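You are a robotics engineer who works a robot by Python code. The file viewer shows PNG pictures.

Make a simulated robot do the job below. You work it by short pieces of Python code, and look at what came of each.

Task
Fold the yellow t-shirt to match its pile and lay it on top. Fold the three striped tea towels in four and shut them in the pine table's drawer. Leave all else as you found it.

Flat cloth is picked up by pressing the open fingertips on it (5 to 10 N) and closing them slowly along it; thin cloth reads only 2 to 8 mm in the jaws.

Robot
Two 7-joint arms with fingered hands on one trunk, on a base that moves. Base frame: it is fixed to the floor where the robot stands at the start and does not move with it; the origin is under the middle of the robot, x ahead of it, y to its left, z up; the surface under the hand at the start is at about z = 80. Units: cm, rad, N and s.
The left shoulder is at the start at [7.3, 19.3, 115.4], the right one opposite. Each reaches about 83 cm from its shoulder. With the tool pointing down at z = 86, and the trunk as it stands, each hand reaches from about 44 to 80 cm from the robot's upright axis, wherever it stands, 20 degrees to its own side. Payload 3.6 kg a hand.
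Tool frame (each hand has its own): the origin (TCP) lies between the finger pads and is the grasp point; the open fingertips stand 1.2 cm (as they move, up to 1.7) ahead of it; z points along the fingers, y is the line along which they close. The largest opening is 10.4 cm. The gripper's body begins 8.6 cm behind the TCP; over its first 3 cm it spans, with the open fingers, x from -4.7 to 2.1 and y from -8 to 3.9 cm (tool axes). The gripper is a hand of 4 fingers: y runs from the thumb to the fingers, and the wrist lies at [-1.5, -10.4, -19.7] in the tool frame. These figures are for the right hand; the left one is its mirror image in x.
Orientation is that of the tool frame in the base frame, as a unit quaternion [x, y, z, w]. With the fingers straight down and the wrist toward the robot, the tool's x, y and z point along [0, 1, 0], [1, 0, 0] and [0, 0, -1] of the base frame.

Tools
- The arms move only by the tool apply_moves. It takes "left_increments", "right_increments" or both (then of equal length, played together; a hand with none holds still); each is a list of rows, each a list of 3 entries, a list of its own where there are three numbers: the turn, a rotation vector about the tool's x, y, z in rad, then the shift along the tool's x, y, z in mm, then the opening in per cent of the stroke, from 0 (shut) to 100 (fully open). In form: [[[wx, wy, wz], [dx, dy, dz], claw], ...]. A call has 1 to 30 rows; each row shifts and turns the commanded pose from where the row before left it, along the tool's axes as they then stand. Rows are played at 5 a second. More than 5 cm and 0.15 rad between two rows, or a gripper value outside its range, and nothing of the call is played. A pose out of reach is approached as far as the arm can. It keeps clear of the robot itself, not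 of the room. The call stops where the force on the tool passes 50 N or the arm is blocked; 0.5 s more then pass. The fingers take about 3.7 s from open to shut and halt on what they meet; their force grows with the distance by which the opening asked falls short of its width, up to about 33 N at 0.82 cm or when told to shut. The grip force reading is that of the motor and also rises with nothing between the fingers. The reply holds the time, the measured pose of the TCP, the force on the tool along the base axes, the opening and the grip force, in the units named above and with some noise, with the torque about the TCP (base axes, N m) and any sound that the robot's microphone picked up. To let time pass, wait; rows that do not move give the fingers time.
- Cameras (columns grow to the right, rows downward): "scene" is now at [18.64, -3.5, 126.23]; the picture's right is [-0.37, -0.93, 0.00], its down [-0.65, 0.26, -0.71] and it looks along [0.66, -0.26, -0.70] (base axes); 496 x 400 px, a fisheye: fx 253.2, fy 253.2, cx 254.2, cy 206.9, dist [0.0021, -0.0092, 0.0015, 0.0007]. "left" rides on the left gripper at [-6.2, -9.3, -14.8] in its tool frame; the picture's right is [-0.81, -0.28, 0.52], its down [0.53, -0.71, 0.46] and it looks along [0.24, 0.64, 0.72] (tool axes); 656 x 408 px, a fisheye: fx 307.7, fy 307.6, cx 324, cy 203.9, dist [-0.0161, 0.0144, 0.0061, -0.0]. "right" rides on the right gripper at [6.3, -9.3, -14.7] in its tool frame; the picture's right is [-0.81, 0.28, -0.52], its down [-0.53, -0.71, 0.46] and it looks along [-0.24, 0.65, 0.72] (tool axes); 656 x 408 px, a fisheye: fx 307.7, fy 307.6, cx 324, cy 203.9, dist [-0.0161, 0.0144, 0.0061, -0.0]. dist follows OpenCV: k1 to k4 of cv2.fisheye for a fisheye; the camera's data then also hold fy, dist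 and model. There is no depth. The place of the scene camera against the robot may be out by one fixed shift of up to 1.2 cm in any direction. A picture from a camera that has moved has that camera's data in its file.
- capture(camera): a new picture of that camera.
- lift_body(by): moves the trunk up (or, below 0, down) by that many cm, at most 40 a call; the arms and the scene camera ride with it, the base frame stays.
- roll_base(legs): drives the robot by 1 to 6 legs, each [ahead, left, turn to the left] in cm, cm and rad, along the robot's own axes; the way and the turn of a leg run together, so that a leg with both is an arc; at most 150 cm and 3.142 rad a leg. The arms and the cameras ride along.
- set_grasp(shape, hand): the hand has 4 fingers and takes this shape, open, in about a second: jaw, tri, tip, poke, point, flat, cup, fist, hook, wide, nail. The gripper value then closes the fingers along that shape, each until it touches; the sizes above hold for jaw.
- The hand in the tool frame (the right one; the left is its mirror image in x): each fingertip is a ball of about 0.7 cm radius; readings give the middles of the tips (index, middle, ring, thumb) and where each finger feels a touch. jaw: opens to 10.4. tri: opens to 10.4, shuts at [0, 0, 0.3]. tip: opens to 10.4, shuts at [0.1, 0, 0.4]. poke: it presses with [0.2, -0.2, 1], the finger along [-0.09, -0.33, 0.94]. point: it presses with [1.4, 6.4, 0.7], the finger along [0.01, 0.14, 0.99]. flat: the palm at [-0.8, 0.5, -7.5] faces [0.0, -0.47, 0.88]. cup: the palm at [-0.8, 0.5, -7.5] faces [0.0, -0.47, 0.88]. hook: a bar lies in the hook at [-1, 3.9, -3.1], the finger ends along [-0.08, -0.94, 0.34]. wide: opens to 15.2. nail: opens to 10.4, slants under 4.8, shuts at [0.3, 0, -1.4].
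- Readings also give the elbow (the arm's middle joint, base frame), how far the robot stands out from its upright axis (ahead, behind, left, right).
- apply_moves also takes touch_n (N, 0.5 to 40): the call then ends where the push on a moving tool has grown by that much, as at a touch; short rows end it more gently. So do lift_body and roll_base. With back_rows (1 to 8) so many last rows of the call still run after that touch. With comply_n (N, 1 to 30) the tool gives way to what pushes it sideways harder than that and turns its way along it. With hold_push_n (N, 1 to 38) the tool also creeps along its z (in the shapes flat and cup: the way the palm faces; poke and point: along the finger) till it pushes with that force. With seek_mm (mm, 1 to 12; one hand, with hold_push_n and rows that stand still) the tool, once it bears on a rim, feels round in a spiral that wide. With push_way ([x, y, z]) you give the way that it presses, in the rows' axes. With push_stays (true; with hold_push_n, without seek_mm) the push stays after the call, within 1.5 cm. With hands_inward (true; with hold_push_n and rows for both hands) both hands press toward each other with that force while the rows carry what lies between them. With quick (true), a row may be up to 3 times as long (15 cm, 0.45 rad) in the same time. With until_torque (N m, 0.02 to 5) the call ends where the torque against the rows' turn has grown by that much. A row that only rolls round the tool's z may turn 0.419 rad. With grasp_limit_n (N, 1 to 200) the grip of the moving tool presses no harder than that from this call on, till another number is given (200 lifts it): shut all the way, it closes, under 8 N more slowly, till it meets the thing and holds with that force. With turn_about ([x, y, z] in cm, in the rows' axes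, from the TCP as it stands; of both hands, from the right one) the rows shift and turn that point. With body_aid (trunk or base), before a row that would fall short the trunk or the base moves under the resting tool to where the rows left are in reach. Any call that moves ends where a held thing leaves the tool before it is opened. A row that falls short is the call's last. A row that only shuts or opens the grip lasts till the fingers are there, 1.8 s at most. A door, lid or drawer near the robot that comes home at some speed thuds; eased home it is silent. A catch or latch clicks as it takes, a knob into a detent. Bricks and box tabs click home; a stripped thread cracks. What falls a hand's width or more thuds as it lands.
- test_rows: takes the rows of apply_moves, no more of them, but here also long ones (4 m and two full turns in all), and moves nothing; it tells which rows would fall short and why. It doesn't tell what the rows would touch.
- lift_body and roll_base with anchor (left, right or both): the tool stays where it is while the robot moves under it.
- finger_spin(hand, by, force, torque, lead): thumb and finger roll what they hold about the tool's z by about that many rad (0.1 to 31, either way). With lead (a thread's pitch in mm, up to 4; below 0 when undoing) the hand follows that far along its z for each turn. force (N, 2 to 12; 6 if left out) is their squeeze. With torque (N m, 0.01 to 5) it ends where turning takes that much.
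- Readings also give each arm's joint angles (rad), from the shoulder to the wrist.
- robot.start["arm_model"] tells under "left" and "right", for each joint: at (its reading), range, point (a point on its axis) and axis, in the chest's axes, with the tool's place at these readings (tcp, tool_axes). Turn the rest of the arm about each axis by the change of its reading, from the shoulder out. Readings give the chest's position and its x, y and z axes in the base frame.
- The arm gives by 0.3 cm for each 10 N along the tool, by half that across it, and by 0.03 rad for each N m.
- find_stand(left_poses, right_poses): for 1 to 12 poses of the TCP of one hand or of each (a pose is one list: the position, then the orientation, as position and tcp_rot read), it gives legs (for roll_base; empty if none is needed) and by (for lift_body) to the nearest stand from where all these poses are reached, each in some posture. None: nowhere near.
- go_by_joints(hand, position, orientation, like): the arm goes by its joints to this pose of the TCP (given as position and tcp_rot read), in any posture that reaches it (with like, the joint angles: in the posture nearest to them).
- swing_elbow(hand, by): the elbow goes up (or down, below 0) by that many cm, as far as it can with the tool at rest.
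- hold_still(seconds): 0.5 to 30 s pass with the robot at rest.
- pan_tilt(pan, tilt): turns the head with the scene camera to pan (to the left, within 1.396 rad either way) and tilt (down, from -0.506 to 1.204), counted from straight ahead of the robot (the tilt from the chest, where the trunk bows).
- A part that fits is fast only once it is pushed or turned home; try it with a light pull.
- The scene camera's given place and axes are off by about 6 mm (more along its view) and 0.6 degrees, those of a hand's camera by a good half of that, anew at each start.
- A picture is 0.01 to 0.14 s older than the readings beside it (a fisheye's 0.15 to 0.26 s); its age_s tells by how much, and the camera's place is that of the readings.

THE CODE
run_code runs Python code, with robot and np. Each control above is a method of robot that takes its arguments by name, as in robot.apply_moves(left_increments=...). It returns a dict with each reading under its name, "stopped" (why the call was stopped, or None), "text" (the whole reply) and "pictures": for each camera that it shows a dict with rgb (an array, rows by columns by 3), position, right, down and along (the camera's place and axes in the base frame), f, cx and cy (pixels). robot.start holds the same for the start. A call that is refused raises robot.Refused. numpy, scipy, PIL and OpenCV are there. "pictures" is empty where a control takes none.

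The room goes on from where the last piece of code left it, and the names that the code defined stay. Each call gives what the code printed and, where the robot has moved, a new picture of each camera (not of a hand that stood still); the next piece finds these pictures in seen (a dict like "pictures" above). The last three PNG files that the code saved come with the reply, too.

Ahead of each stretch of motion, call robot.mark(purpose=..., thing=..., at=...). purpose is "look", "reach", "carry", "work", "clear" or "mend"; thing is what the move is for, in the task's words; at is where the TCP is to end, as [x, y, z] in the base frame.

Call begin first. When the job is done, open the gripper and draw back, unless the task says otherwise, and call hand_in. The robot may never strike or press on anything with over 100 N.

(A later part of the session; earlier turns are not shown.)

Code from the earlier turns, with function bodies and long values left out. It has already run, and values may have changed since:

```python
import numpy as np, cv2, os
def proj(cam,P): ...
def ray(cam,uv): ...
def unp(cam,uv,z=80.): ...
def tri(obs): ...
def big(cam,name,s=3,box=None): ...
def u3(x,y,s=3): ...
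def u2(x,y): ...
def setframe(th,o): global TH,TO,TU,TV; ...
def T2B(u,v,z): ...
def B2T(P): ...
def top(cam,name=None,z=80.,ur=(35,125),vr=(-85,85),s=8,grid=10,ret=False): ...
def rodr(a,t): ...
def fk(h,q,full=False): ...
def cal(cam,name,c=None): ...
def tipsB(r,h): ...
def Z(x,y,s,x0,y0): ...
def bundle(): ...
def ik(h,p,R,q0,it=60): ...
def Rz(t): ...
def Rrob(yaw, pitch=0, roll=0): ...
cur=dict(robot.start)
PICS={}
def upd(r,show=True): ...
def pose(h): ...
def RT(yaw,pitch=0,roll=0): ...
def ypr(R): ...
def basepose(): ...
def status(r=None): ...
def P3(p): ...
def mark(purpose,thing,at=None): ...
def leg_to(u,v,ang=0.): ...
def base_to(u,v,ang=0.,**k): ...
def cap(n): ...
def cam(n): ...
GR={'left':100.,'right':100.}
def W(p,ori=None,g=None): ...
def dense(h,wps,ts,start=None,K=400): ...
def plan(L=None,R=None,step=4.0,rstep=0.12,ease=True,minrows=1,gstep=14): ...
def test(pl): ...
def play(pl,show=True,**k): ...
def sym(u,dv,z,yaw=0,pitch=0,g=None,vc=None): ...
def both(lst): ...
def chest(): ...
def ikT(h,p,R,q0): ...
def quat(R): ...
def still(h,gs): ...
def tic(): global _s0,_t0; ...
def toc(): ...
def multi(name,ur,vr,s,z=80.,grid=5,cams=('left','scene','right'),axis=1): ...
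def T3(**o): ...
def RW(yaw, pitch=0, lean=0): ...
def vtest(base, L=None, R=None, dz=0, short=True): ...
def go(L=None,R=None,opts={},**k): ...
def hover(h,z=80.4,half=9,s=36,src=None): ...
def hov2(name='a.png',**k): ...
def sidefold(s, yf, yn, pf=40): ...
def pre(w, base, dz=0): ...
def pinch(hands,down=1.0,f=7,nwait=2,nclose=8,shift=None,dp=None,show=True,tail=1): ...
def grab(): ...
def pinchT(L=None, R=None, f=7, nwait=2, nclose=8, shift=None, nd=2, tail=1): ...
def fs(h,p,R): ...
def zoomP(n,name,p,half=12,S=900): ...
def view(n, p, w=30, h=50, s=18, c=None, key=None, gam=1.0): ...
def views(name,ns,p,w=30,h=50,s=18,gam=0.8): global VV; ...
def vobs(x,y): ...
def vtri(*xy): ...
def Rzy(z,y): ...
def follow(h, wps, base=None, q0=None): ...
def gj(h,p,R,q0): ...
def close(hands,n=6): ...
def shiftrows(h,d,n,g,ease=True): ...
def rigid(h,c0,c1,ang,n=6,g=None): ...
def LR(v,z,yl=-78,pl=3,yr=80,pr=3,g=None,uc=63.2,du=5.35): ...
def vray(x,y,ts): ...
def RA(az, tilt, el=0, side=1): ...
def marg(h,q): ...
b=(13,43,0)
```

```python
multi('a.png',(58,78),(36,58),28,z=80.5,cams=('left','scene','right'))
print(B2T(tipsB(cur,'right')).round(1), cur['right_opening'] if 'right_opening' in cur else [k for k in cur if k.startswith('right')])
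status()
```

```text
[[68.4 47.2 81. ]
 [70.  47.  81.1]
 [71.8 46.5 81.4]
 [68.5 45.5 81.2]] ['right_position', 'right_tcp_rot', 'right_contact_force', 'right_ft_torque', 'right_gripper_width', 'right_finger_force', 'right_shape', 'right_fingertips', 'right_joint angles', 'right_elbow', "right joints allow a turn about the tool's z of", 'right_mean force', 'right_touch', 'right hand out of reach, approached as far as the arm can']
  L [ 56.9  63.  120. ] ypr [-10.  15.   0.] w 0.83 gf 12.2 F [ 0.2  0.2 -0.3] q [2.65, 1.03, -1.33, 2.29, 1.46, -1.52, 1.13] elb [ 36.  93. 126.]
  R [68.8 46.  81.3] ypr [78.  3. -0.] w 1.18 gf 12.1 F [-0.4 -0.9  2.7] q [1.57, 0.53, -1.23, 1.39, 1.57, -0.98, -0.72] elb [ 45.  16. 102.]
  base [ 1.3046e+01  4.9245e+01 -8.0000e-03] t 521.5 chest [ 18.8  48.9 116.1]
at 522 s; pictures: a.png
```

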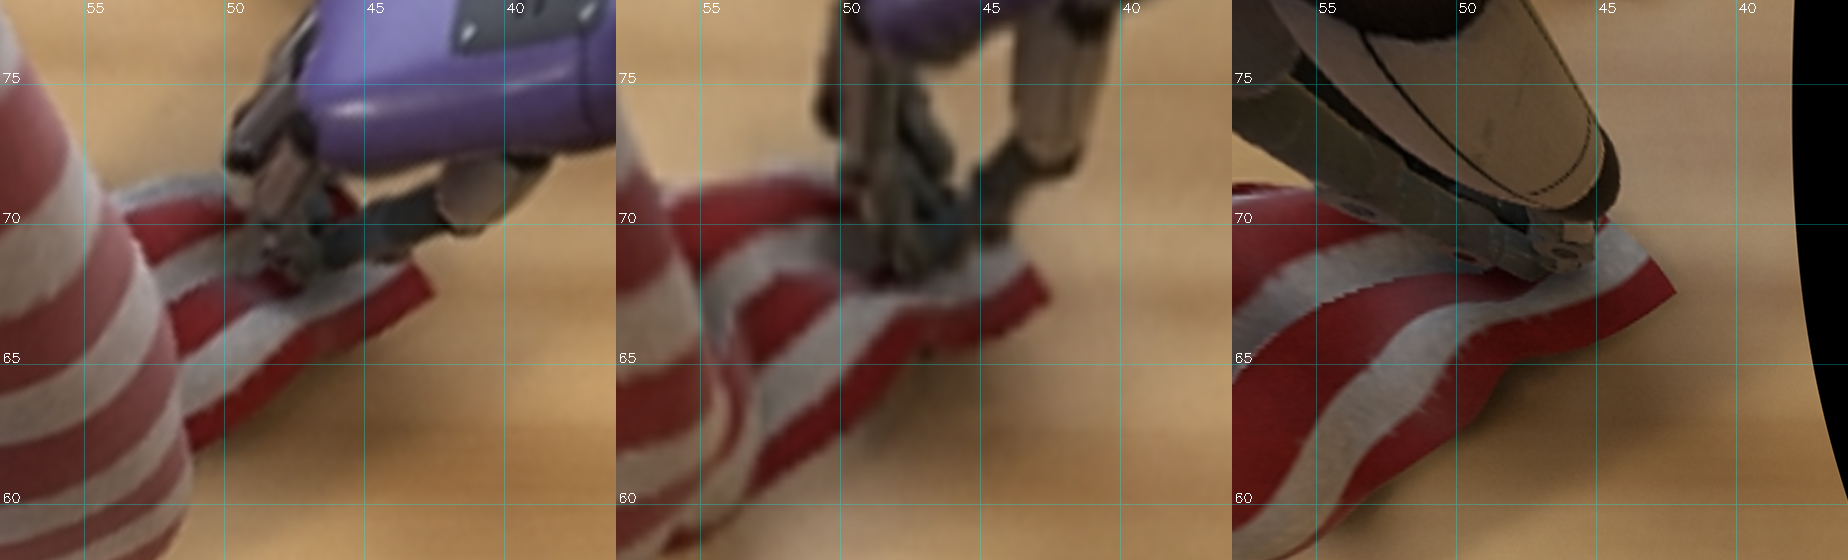

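```python
tic()
mark('mend','red striped tea towel: pinch the corner again after a miss',(68,45.7,81.2))
GR['right']=10
r=go(R=[W((68.5,45.9,83),RT(80,5),25),W((68,45.7,82.8),RT(82,7),36)],gstep=8)
r=pinchT(R=((68,45.7,81.3),None),f=8,nwait=4,nclose=8,tail=2)
toc()
```

```text
L [ 56.9  63.  120. ] ypr [-10.  15.   0.] w 0.83 gf 11.8 F [-0.   0.1 -0.4] q [2.65, 1.03, -1.33, 2.29, 1.46, -1.52, 1.13] elb [ 36.  93. 126.]
  R [68.  45.7 82.6] ypr [82.  7.  0.] w 3.5 gf 0.0 F [-0.6 -0.4  0.4] q [1.55, 0.56, -1.18, 1.4, 1.66, -1.02, -0.84] elb [ 45.  15. 102.]
  base [ 1.3052e+01  4.9258e+01 -8.0000e-03] t 523.5 chest [ 18.9  48.9 116.1]
  L [ 56.9  63.  120. ] ypr [-10.  15.   0.] w 0.83 gf 12.0 F [-0.1  0.2 -0.3] q [2.65, 1.03, -1.33, 2.29, 1.46, -1.52, 1.13] elb [ 36.  93. 126.]
  R [68.1 46.  81.2] ypr [82.  7. -0.] w 0.73 gf 11.9 F [-0.8  0.4  7.6] q [1.52, 0.54, -1.17, 1.38, 1.66, -1.0, -0.87] elb [ 45.  16. 101.]
  base [ 1.3052e+01  4.9258e+01 -8.0000e-03] t 528.5 chest [ 18.8  49.  116.1]
right_increments [[0.63, 0.68, 0.27], [-1.08, 0.75, 0.21], [-2.68, 0.61, 0.13], [0.02, -0.22, -0.06]]
wall 27 s for sim 7.0 s; now 11:21
at 529 s; pictures: scene, right
```

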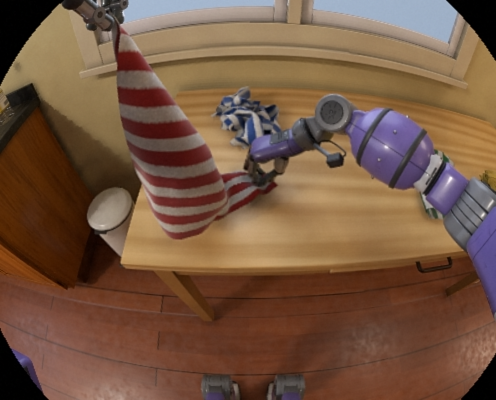

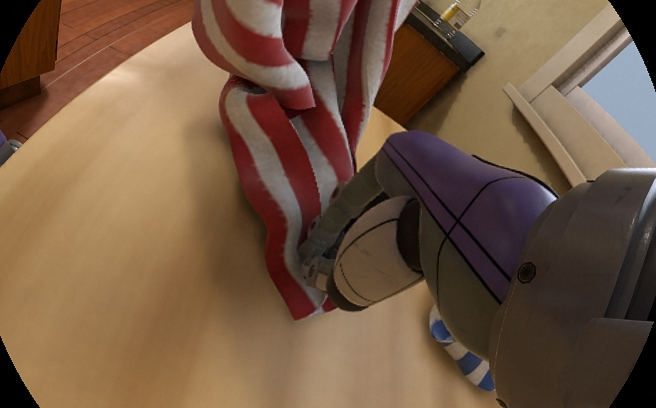

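```python
tic()
mark('work','red striped tea towel: stretch the diagonal so that the hidden corner hangs out flat',(57,20,113))
r=go(R=[W((67.6,45,85),RT(80,7),0),W((65,40,94),RT(72,7),0)],step=2.5)
toc()
```

```text
STOPPED: stopped in row 3 (right hand): the held thing left the tool; the commanded pose is now the measured one
  L [ 56.9  63.  120. ] ypr [-10.  15.   0.] w 0.83 gf 12.1 F [-0.1  0.1 -0.5] q [2.65, 1.03, -1.33, 2.29, 1.46, -1.52, 1.13] elb [ 36.  93. 126.]
  R [67.4 44.7 84.9] ypr [80.  7. -0.] w 0.0 gf 2.2 F [-0.7 -0.6  0.2] q [1.56, 0.61, -1.15, 1.51, 1.62, -1.03, -0.73] elb [ 44.  14. 103.]
  base [ 1.3043e+01  4.9255e+01 -8.0000e-03] t 529.3 chest [ 18.8  48.9 116.1]
wall 3 s for sim 0.8 s; now 11:21
at 530 s; pictures: scene, right
```

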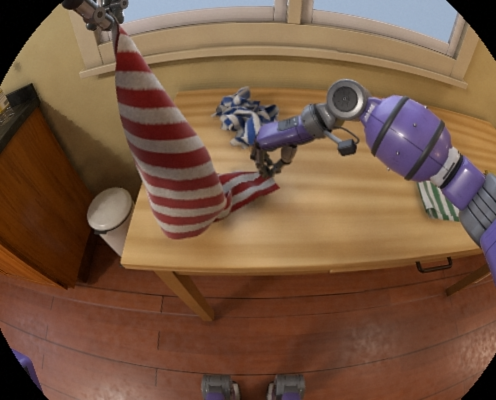

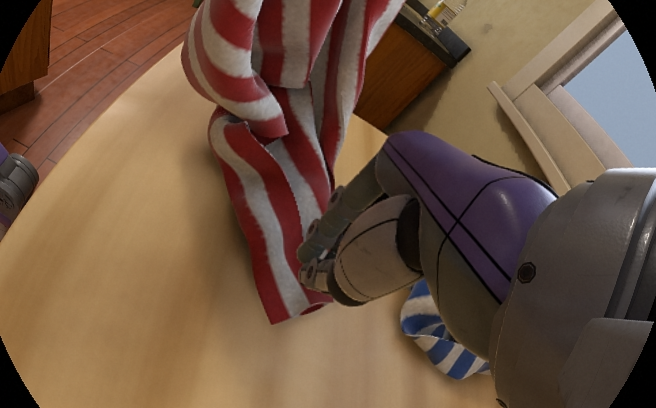

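```python
grab()
PICS['left']=robot.capture(camera='left')['pictures']['left']
multi('a.png',(58,78),(36,58),28,z=81,cams=('left','scene','right'))
views('b.png',['left','scene','right'],(68,46,81),w=14,h=14,s=44)
```

```text
at 531 s; pictures: a.png, b.png
```

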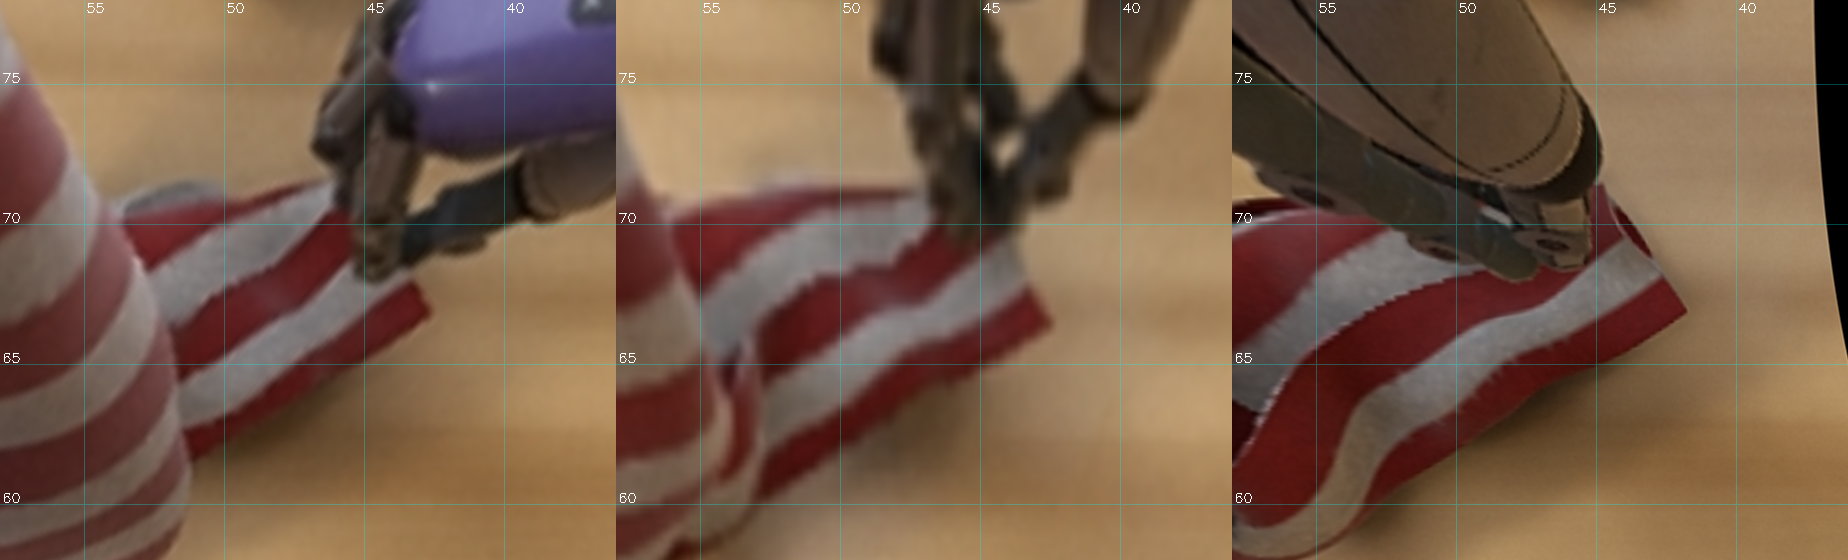

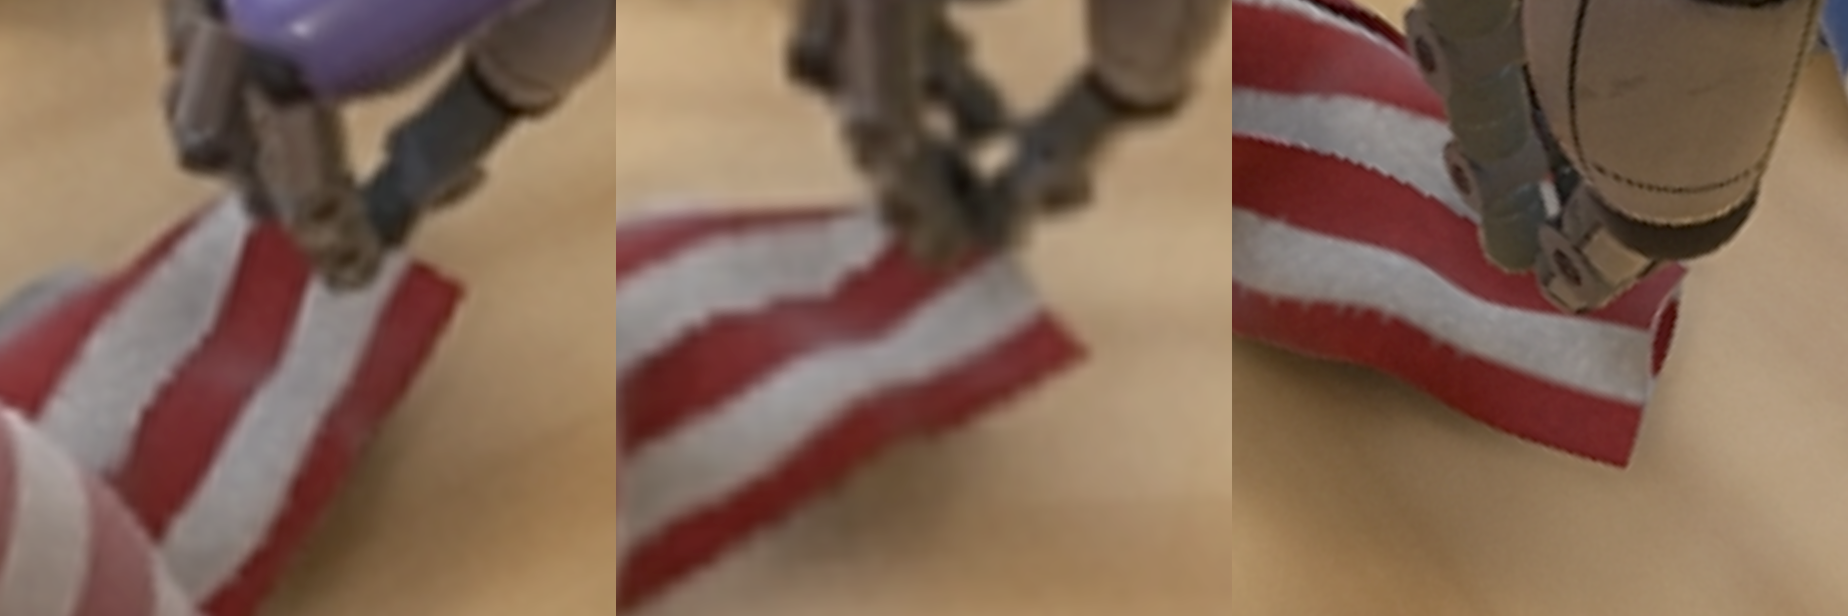

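```python
tic()
mark('mend','red striped tea towel: gather its end across the stripes',(68,46.3,81.2))
GR['right']=0
r=go(R=[W((67.7,45.6,85),RT(55,5),50),W((68,46.3,83.4),RT(28,3),76)],gstep=12)
r=pinchT(R=((68,46.3,81.3),None),f=6,nwait=3,nclose=12,tail=2)
toc()
```

```text
L [ 57.  63. 120.] ypr [-10.  15.   0.] w 0.83 gf 12.0 F [-0.1  0.2 -0.3] q [2.65, 1.03, -1.33, 2.29, 1.46, -1.52, 1.13] elb [ 36.  93. 126.]
  R [68.  46.3 83.4] ypr [28.  3.  0.] w 7.29 gf 0.1 F [-0.4 -0.4  0.3] q [1.48, 0.57, -1.2, 1.82, 0.66, -1.14, 0.7] elb [ 44.  15. 100.]
  base [ 1.3052e+01  4.9258e+01 -8.0000e-03] t 533.3 chest [ 18.9  49.  116. ]
  L [ 56.9  63.  120. ] ypr [-10.  15.   0.] w 0.83 gf 12.4 F [-0.1  0.3 -0.4] q [2.65, 1.03, -1.33, 2.29, 1.46, -1.52, 1.13] elb [ 36.  93. 126.]
  R [68.  46.4 81. ] ypr [28.  3.  0.] w 1.39 gf 12.1 F [-1.1 -0.5  6.5] q [1.44, 0.56, -1.21, 1.78, 0.62, -1.09, 0.69] elb [43. 15. 99.]
  base [ 1.3052e+01  4.9258e+01 -8.0000e-03] t 539.2 chest [ 18.8  48.9 116.1]
right_increments [[0.7, 1.13, 0.35], [-1.1, 1.39, 0.3], [-2.76, 0.87, 0.0], [0.16, -0.48, 0.02]]
wall 36 s for sim 9.9 s; now 11:23
at 539 s; pictures: scene, right
```

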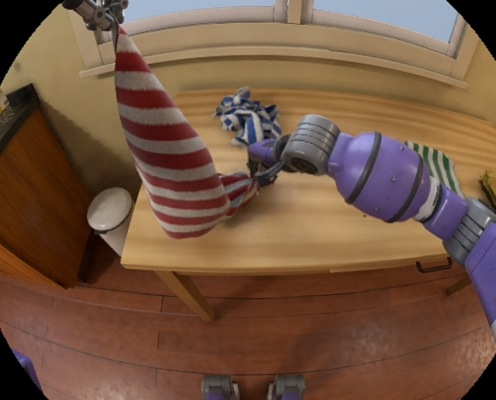

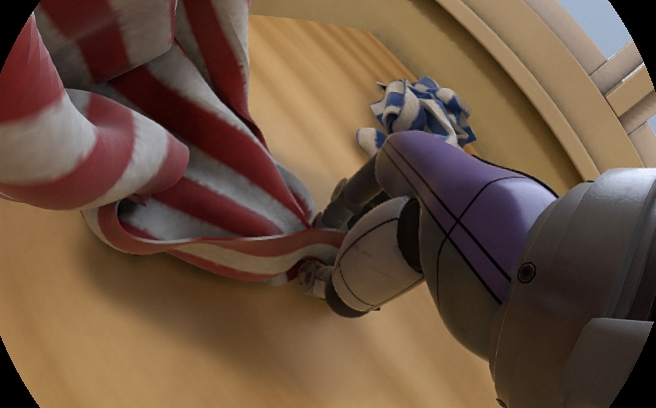

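```python
tic()
mark('work','red striped tea towel: stretch it so that the hidden corner hangs out flat',(58,25,113))
r=go(L=[W((57,63.5,120),RT(-10,15),0),W((57.5,67,118),RT(-18,14),0),W((58,71,115),RT(-25,12),0)],
     R=[W((67.5,45,86),RT(28,4),0),W((62,34,102),RT(22,8),0),W((58,25,114),RT(15,12),0)],step=3.5)
toc()
```

```text
L [ 58.  71. 115.] ypr [-25.  12.  -0.] w 0.52 gf 12.8 F [-0.   0.1  0. ] q [2.45, 1.38, -1.31, 2.23, 1.61, -1.25, 0.52] elb [ 29.  98. 119.]
  R [ 58.1  25.1 113.8] ypr [15. 12. -0.] w 1.06 gf 12.1 F [-0.7 -0.1 -0.1] q [1.84, 1.27, -0.65, 2.27, 1.42, -1.49, 0.67] elb [ 31.   0. 115.]
  base [ 1.3052e+01  4.9258e+01 -8.0000e-03] t 542.3 chest [ 18.9  48.9 116. ]
wall 16 s for sim 3.1 s; now 11:23
at 542 s; pictures: scene, right, left
```

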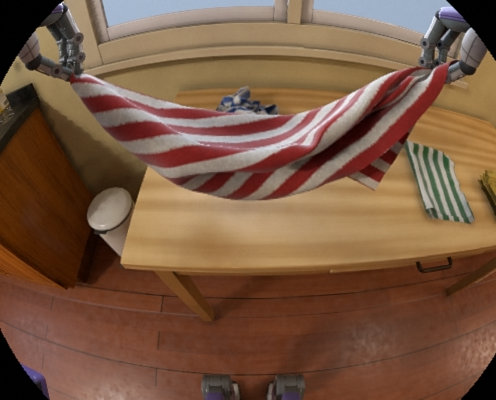

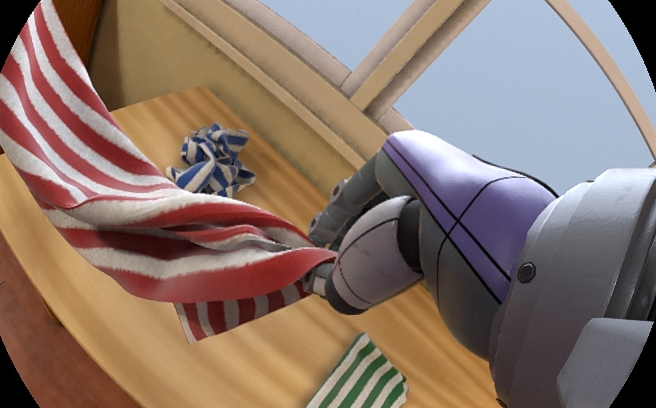

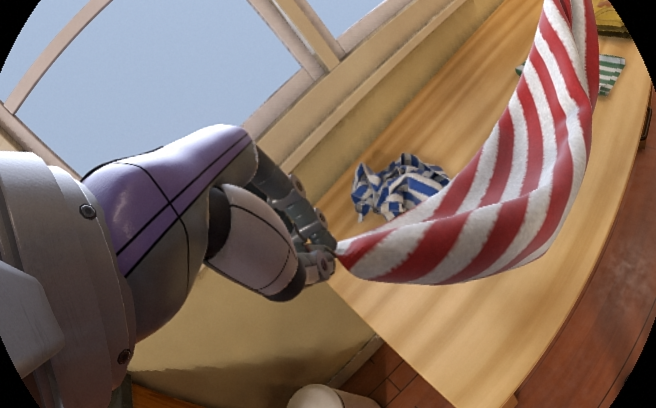

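```python
grab()
for n in ['scene','right','left']: PICS[n]=robot.capture(camera=n)['pictures'][n]
big(PICS['scene'],'a.png',2.4)
views('b.png',['left','scene','right'],(58,48,100),w=56,h=50,s=11)
```

```text
at 544 s; pictures: a.png, b.png
```

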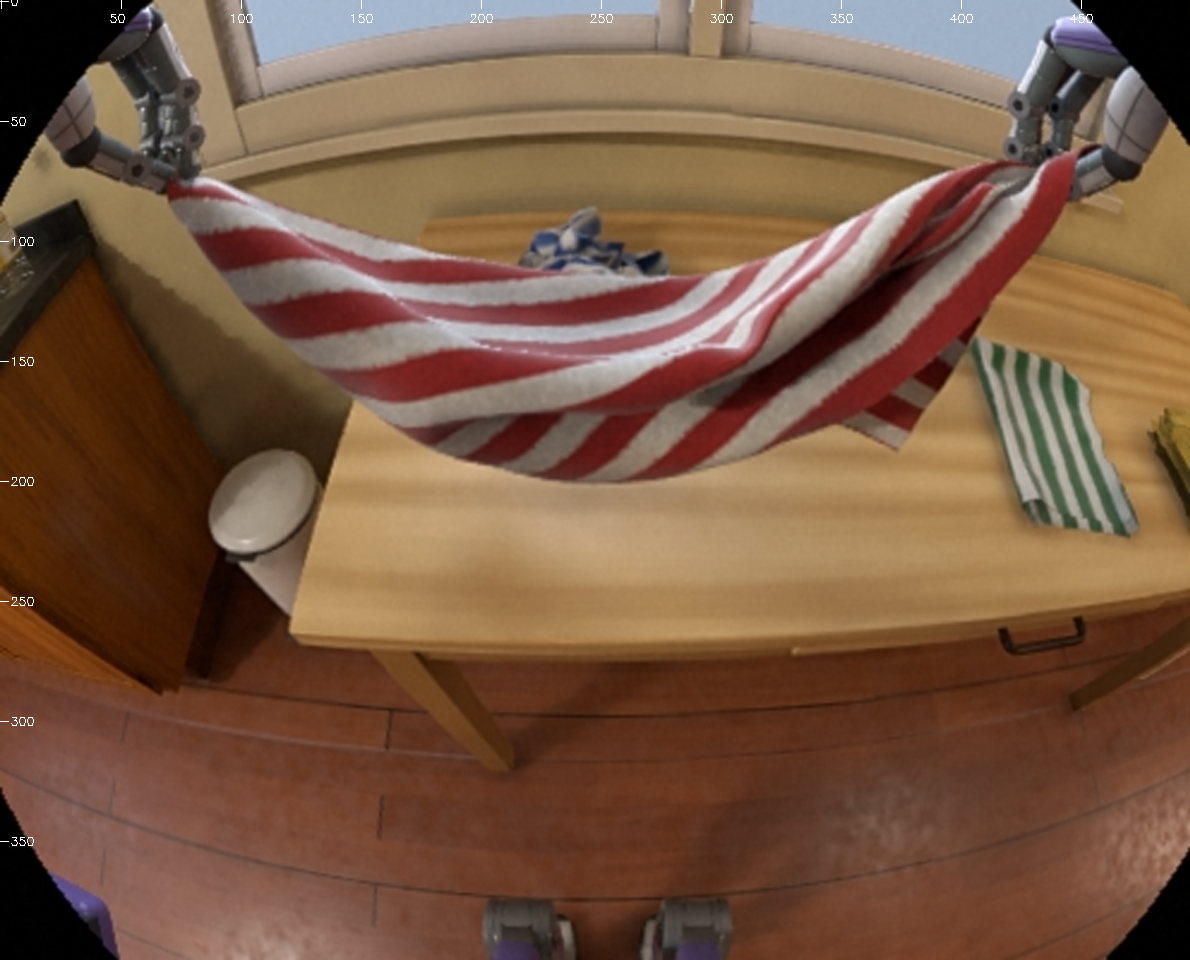

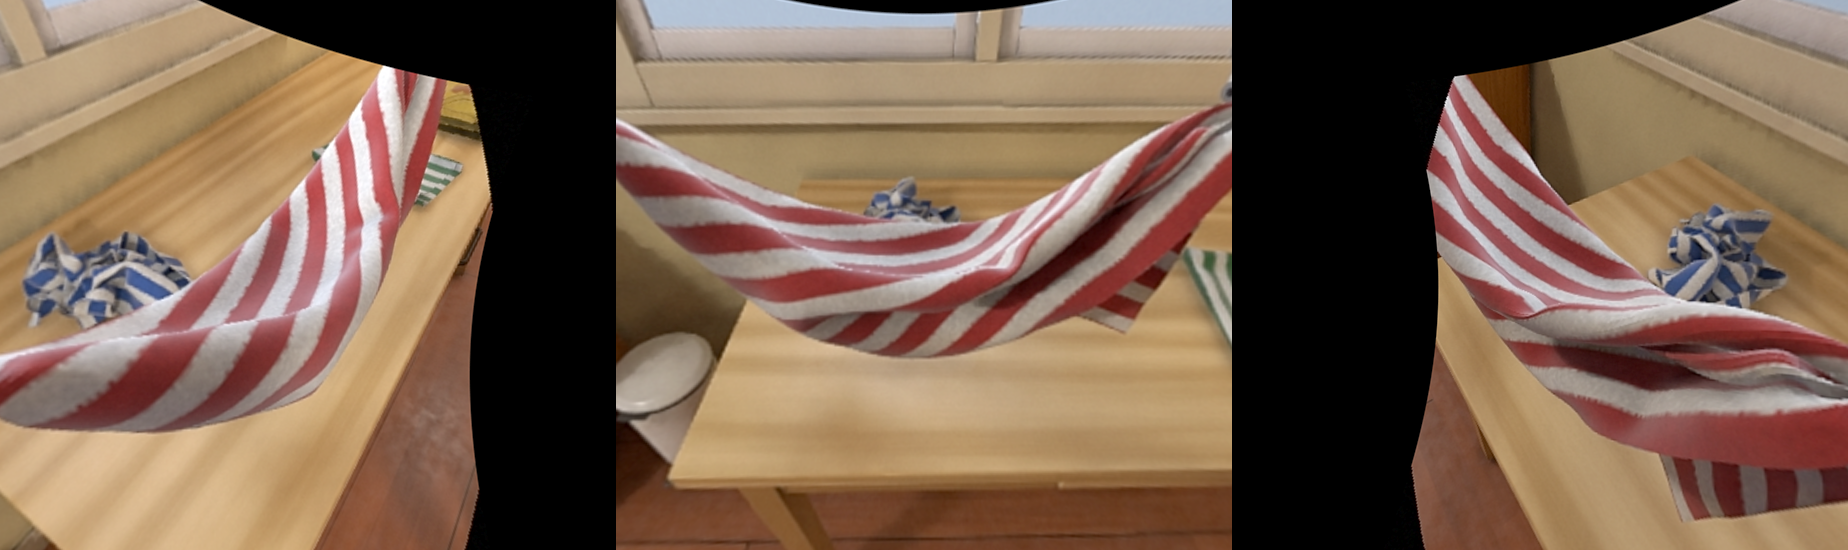

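```python
views('b.png',['left','scene','right'],(58,48,100),w=56,h=50,s=11)
c=cam('scene')
def rayu(c,px,u):
    # point on pixel ray with table coordinate u
    from scipy.optimize import least_squares
    f=lambda x: proj(c,T2B(np.array(u),np.array(x[0]),np.array(x[1])))-np.array(px)
    s=least_squares(lambda x: np.ravel(f(x)),[48,100]); return s.x.round(1)
for px in [(150,104),(200,109),(260,115),(300,113),(340,100),(390,73)]:
    print(px,rayu(c,px,59),rayu(c,px,61))
print('D'); T3(scene=(375,188),right=(191,343))
```

```text
(150, 104) [ 61.5 107.6] [ 62.4 106.5]
(200, 109) [ 55.  106.1] [ 55.4 104.9]
(260, 115) [ 47.3 104.9] [ 47.2 103.5]
(300, 113) [ 42.1 105.3] [ 41.7 104. ]
(340, 100) [ 37.1 107.7] [ 36.3 106.6]
(390, 73) [ 31.3 112.7] [ 30.1 111.9]
D
[56.9 27.2 92.6] [[-0.1, -0.1], [-0.0, 0.2]]
at 544 s; pictures: b.png
```

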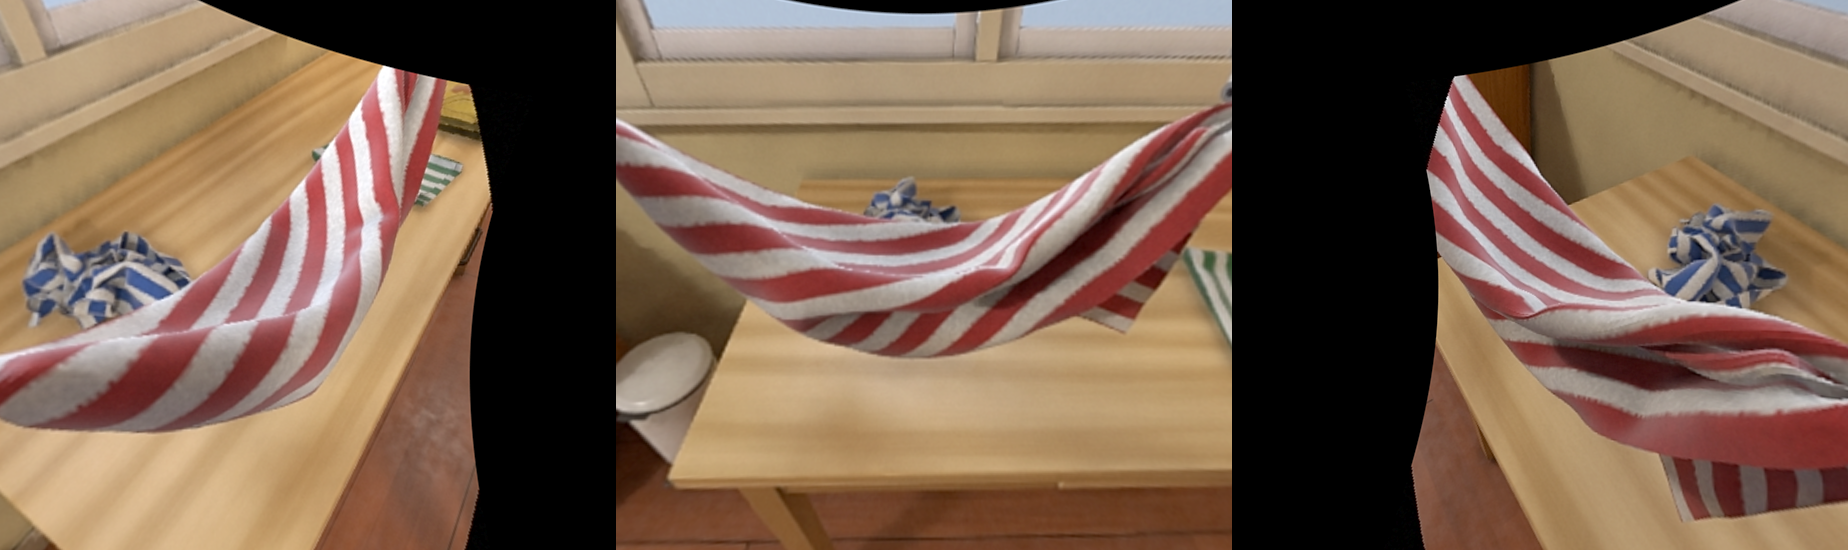

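```python
tic()
mark('work','red striped tea towel: lay the free corner flat on the table',(75,25,83))
r=go(L=[W((56.5,71,105),RT(-25,10),0),W((58,70.5,100),RT(-30,8),0),W((60.5,70,96),RT(-38,6),0),W((62,69,93),RT(-45,5),0)],
     R=[W((56.5,25,103.5),RT(12,8),0),W((60.5,25,96.5),RT(12,6),0),W((68,25,88.5),RT(12,5),0),W((74.5,25,82.5),RT(12,5),0)],step=3.2)
toc()
```

```text
L [62. 69. 93.] ypr [-45.   5.   0.] w 0.5 gf 12.1 F [-0.1  0.2 -0.2] q [2.05, 1.29, -1.65, 2.08, 1.49, -0.75, 0.02] elb [ 33.  97. 114.]
  R [74.6 25.  82.6] ypr [12.  5.  0.] w 1.06 gf 12.6 F [-0.7 -0.6  0.6] q [1.41, 0.89, -1.04, 1.62, 0.83, -0.89, 0.52] elb [ 38.   7. 103.]
  base [ 1.3043e+01  4.9255e+01 -8.0000e-03] t 547.8 chest [ 18.8  48.9 116.1]
wall 18 s for sim 5.5 s; now 11:25
at 548 s; pictures: scene, right, left
```

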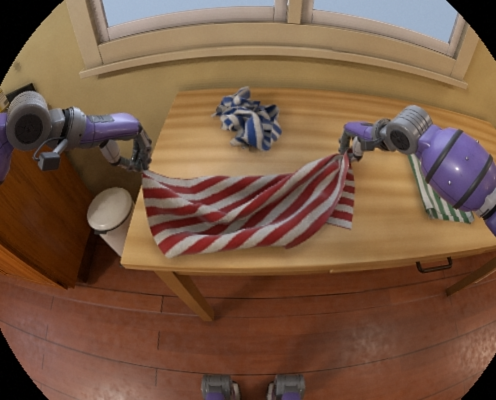

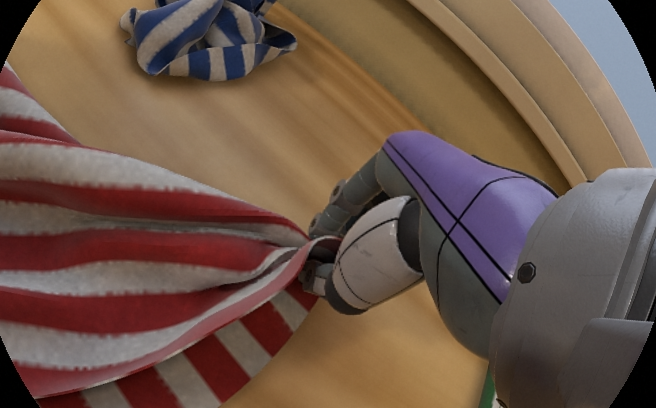

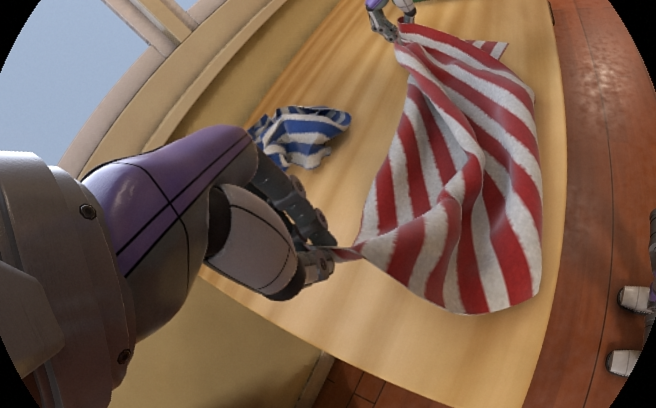

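```python
grab()
top(cam('scene'),'a.png',80.4,(46,84),(15,78),20,5)
views('b.png',['left','scene'],(57,29,80.5),w=18,h=18,s=36)
views('c.png',['left','scene'],(54,62,81),w=26,h=26,s=28)
```

```text
at 548 s; pictures: a.png, b.png, c.png
```

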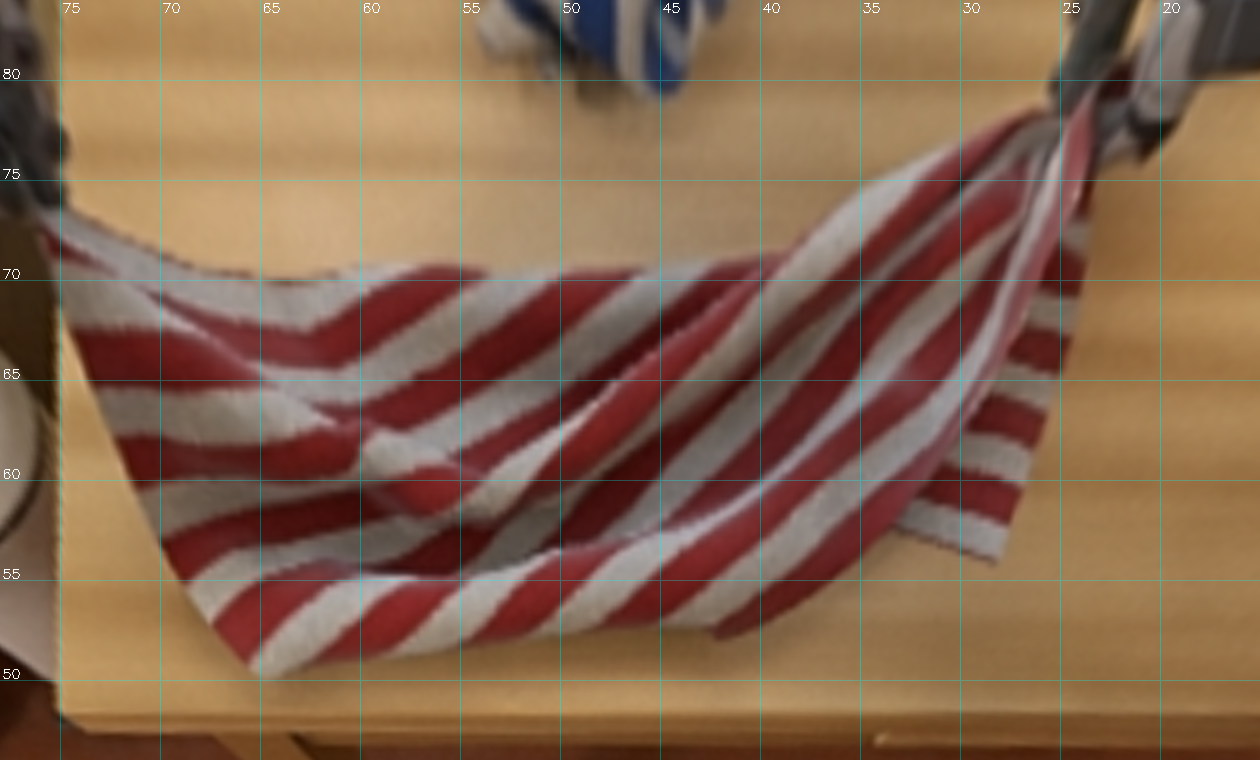

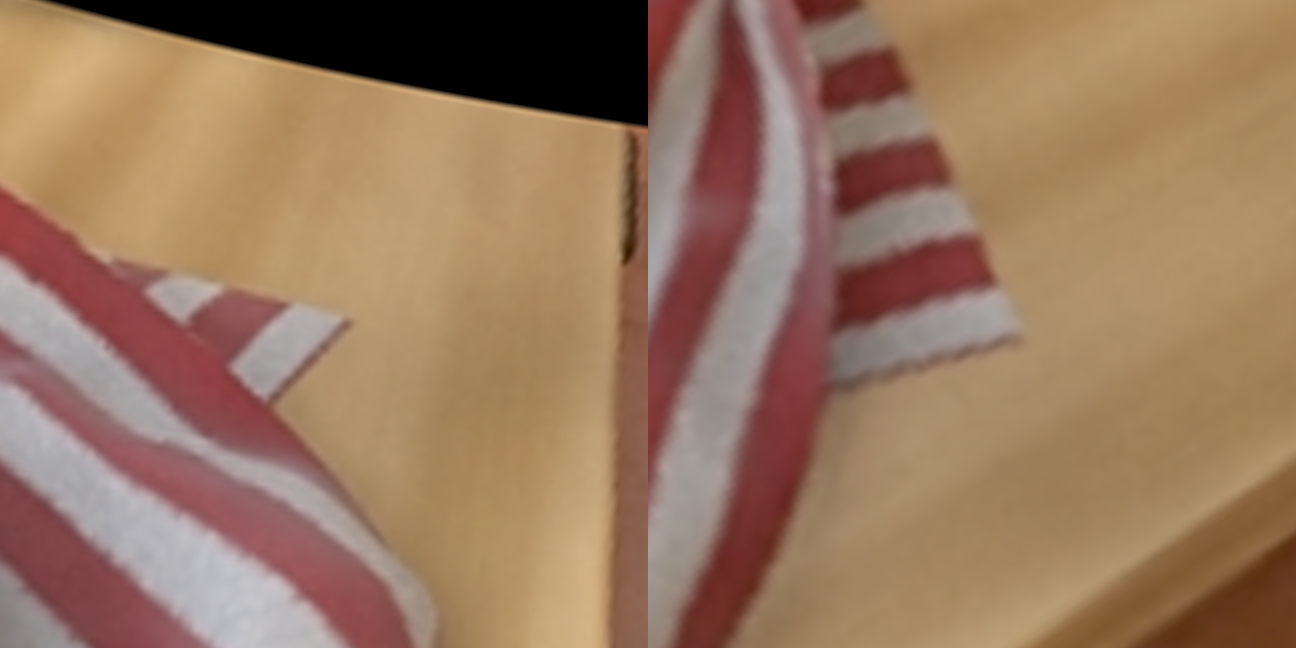

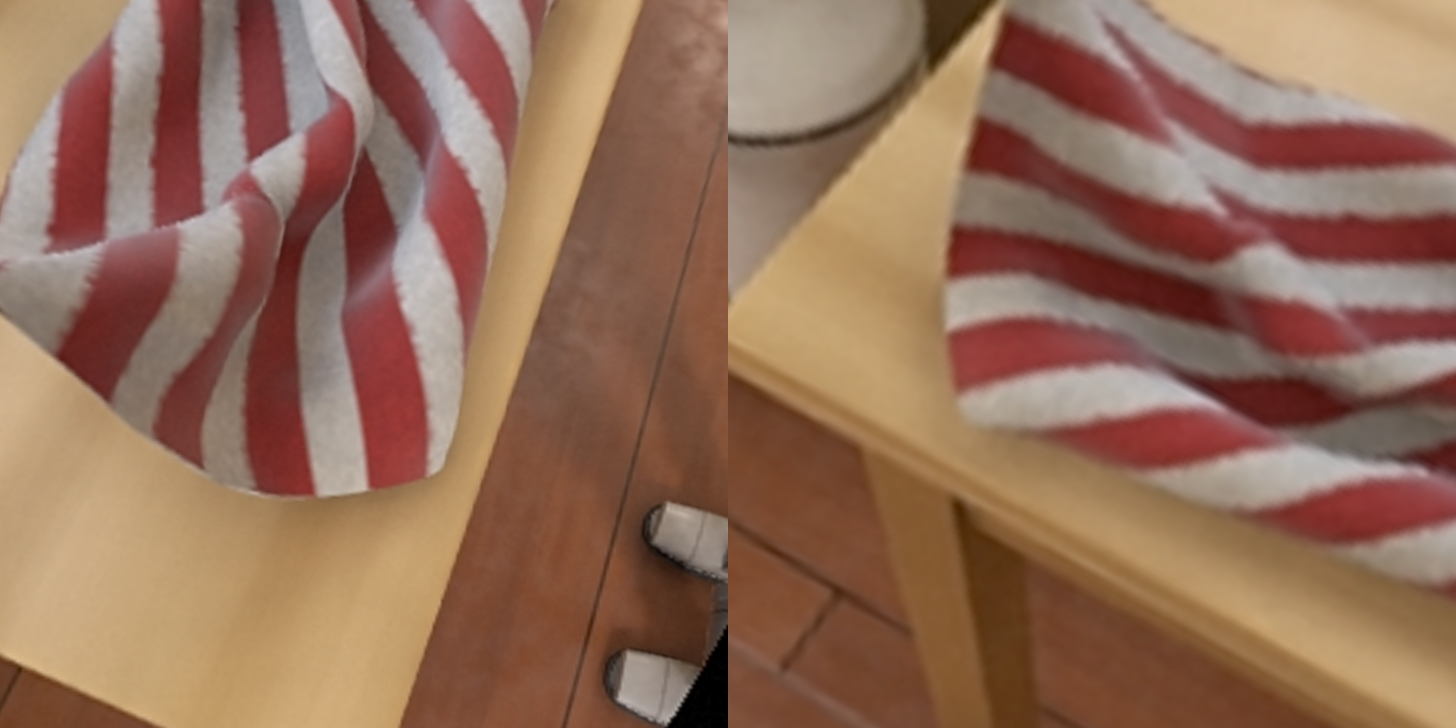

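```python
tic()
mark('reach','red striped tea towel, the second corner of the white long edge',(57.6,29.6,81.3))
r=play(still('right',[25,45]),show=False)
r=go(R=[W((74.3,23.5,87),RT(10,5),45),W((66,25,90),RT(2,4),38),W((58.5,29,86.5),RT(-8,4),36),W((57.7,29.6,83.2),RT(-10,4),36)])
toc()
```

```text
L [62.1 69.  93. ] ypr [-45.   5.   0.] w 0.5 gf 11.9 F [-0.3  0.2  0. ] q [2.05, 1.29, -1.65, 2.08, 1.49, -0.75, 0.02] elb [ 33.  97. 114.]
  R [57.7 29.6 83.2] ypr [-10.   4.   0.] w 3.82 gf 0.1 F [-0.5 -0.4  0.5] q [1.21, 1.03, -1.13, 2.35, 0.34, -1.49, 1.39] elb [ 33.   4. 102.]
  base [ 1.3056e+01  4.9249e+01 -8.0000e-03] t 551.7 chest [ 18.9  48.9 116.1]
wall 15 s for sim 3.9 s; now 11:25
at 552 s; pictures: scene, right
```

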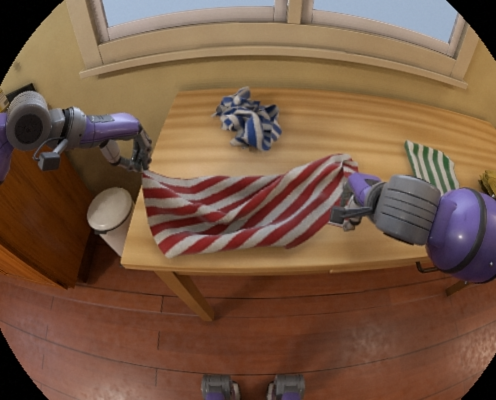

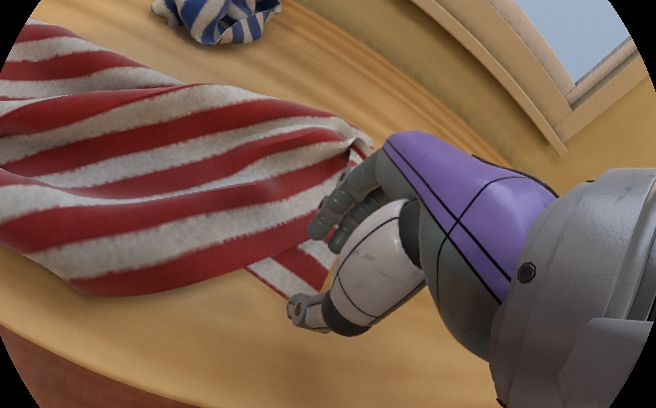

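```python
grab()
print(B2T(tipsB(cur,'right')).round(1))
multi('a.png',(48,70),(20,42),28,z=80.3,cams=('scene','right'))
```

```text
[[60.4 29.8 82.9]
 [59.9 28.1 82.9]
 [59.8 26.3 83.3]
 [55.1 30.1 82.6]]
at 552 s; pictures: a.png
```

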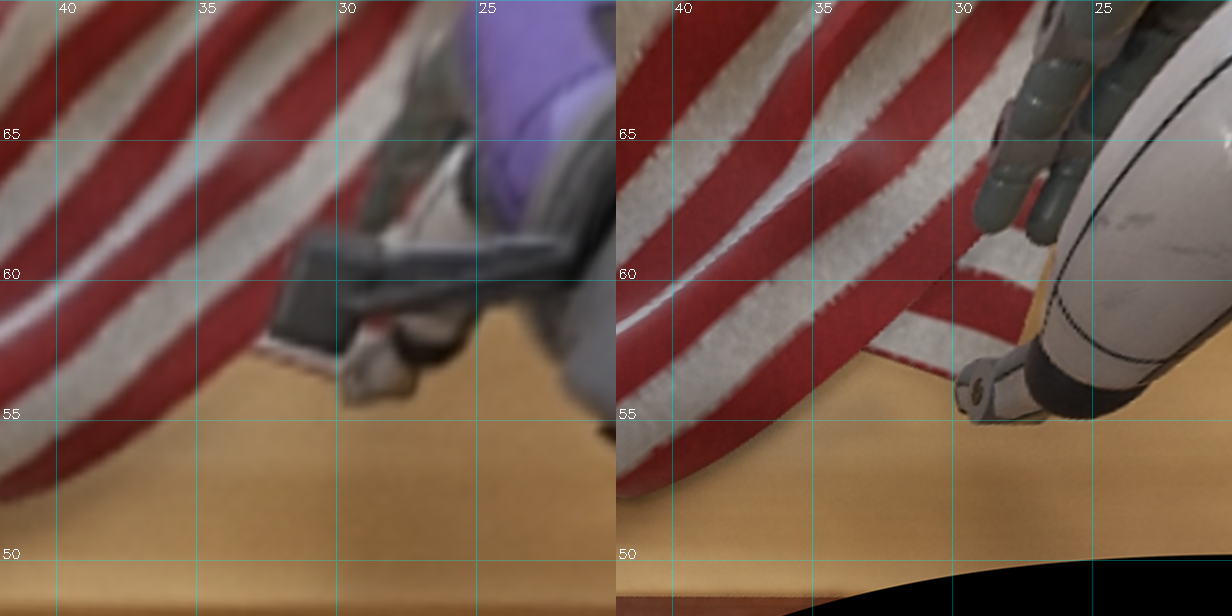

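```python
tic()
r=pinchT(R=((57.1,29.15,81.3),None),f=7,nwait=3,nclose=8,tail=2)
toc()
```

```text
STOPPED: stopped in row 15 (right hand): the held thing left the tool; the commanded pose is now the measured one
  L [62. 69. 93.] ypr [-45.   5.   0.] w 0.5 gf 12.0 F [ 0.1  0.4 -0.2] q [2.05, 1.29, -1.65, 2.08, 1.49, -0.75, 0.02] elb [ 33.  97. 114.]
  R [57.3 29.2 81.2] ypr [-10.   5.   0.] w 0.0 gf 0.1 F [ 0.2 -0.9  4.6] q [1.15, 1.04, -1.14, 2.34, 0.27, -1.43, 1.4] elb [ 32.   4. 101.]
  base [ 1.3052e+01  4.9258e+01 -8.0000e-03] t 556.2 chest [ 18.8  49.  116.1]
right_increments [[0.65, 0.78, 0.46], [-1.12, 0.64, 0.41], [-2.83, 0.1, 0.14], [-0.03, -0.43, 0.15]]
wall 19 s for sim 4.5 s; now 11:26
at 556 s; pictures: scene, right
```

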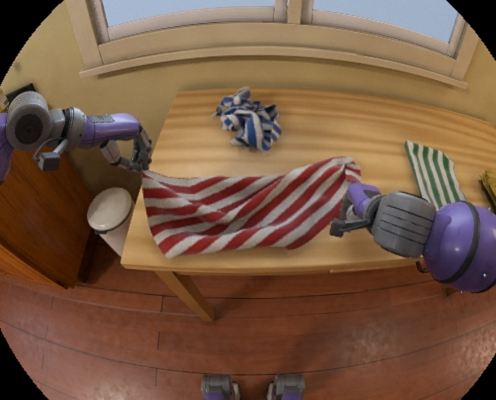

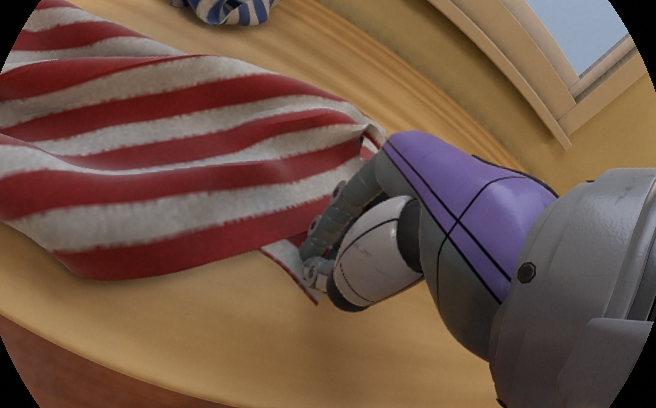

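```python
grab()
views('b.png',['left','scene','right'],(57,29.3,81),w=12,h=12,s=50)
```

```text
at 556 s; pictures: b.png
```

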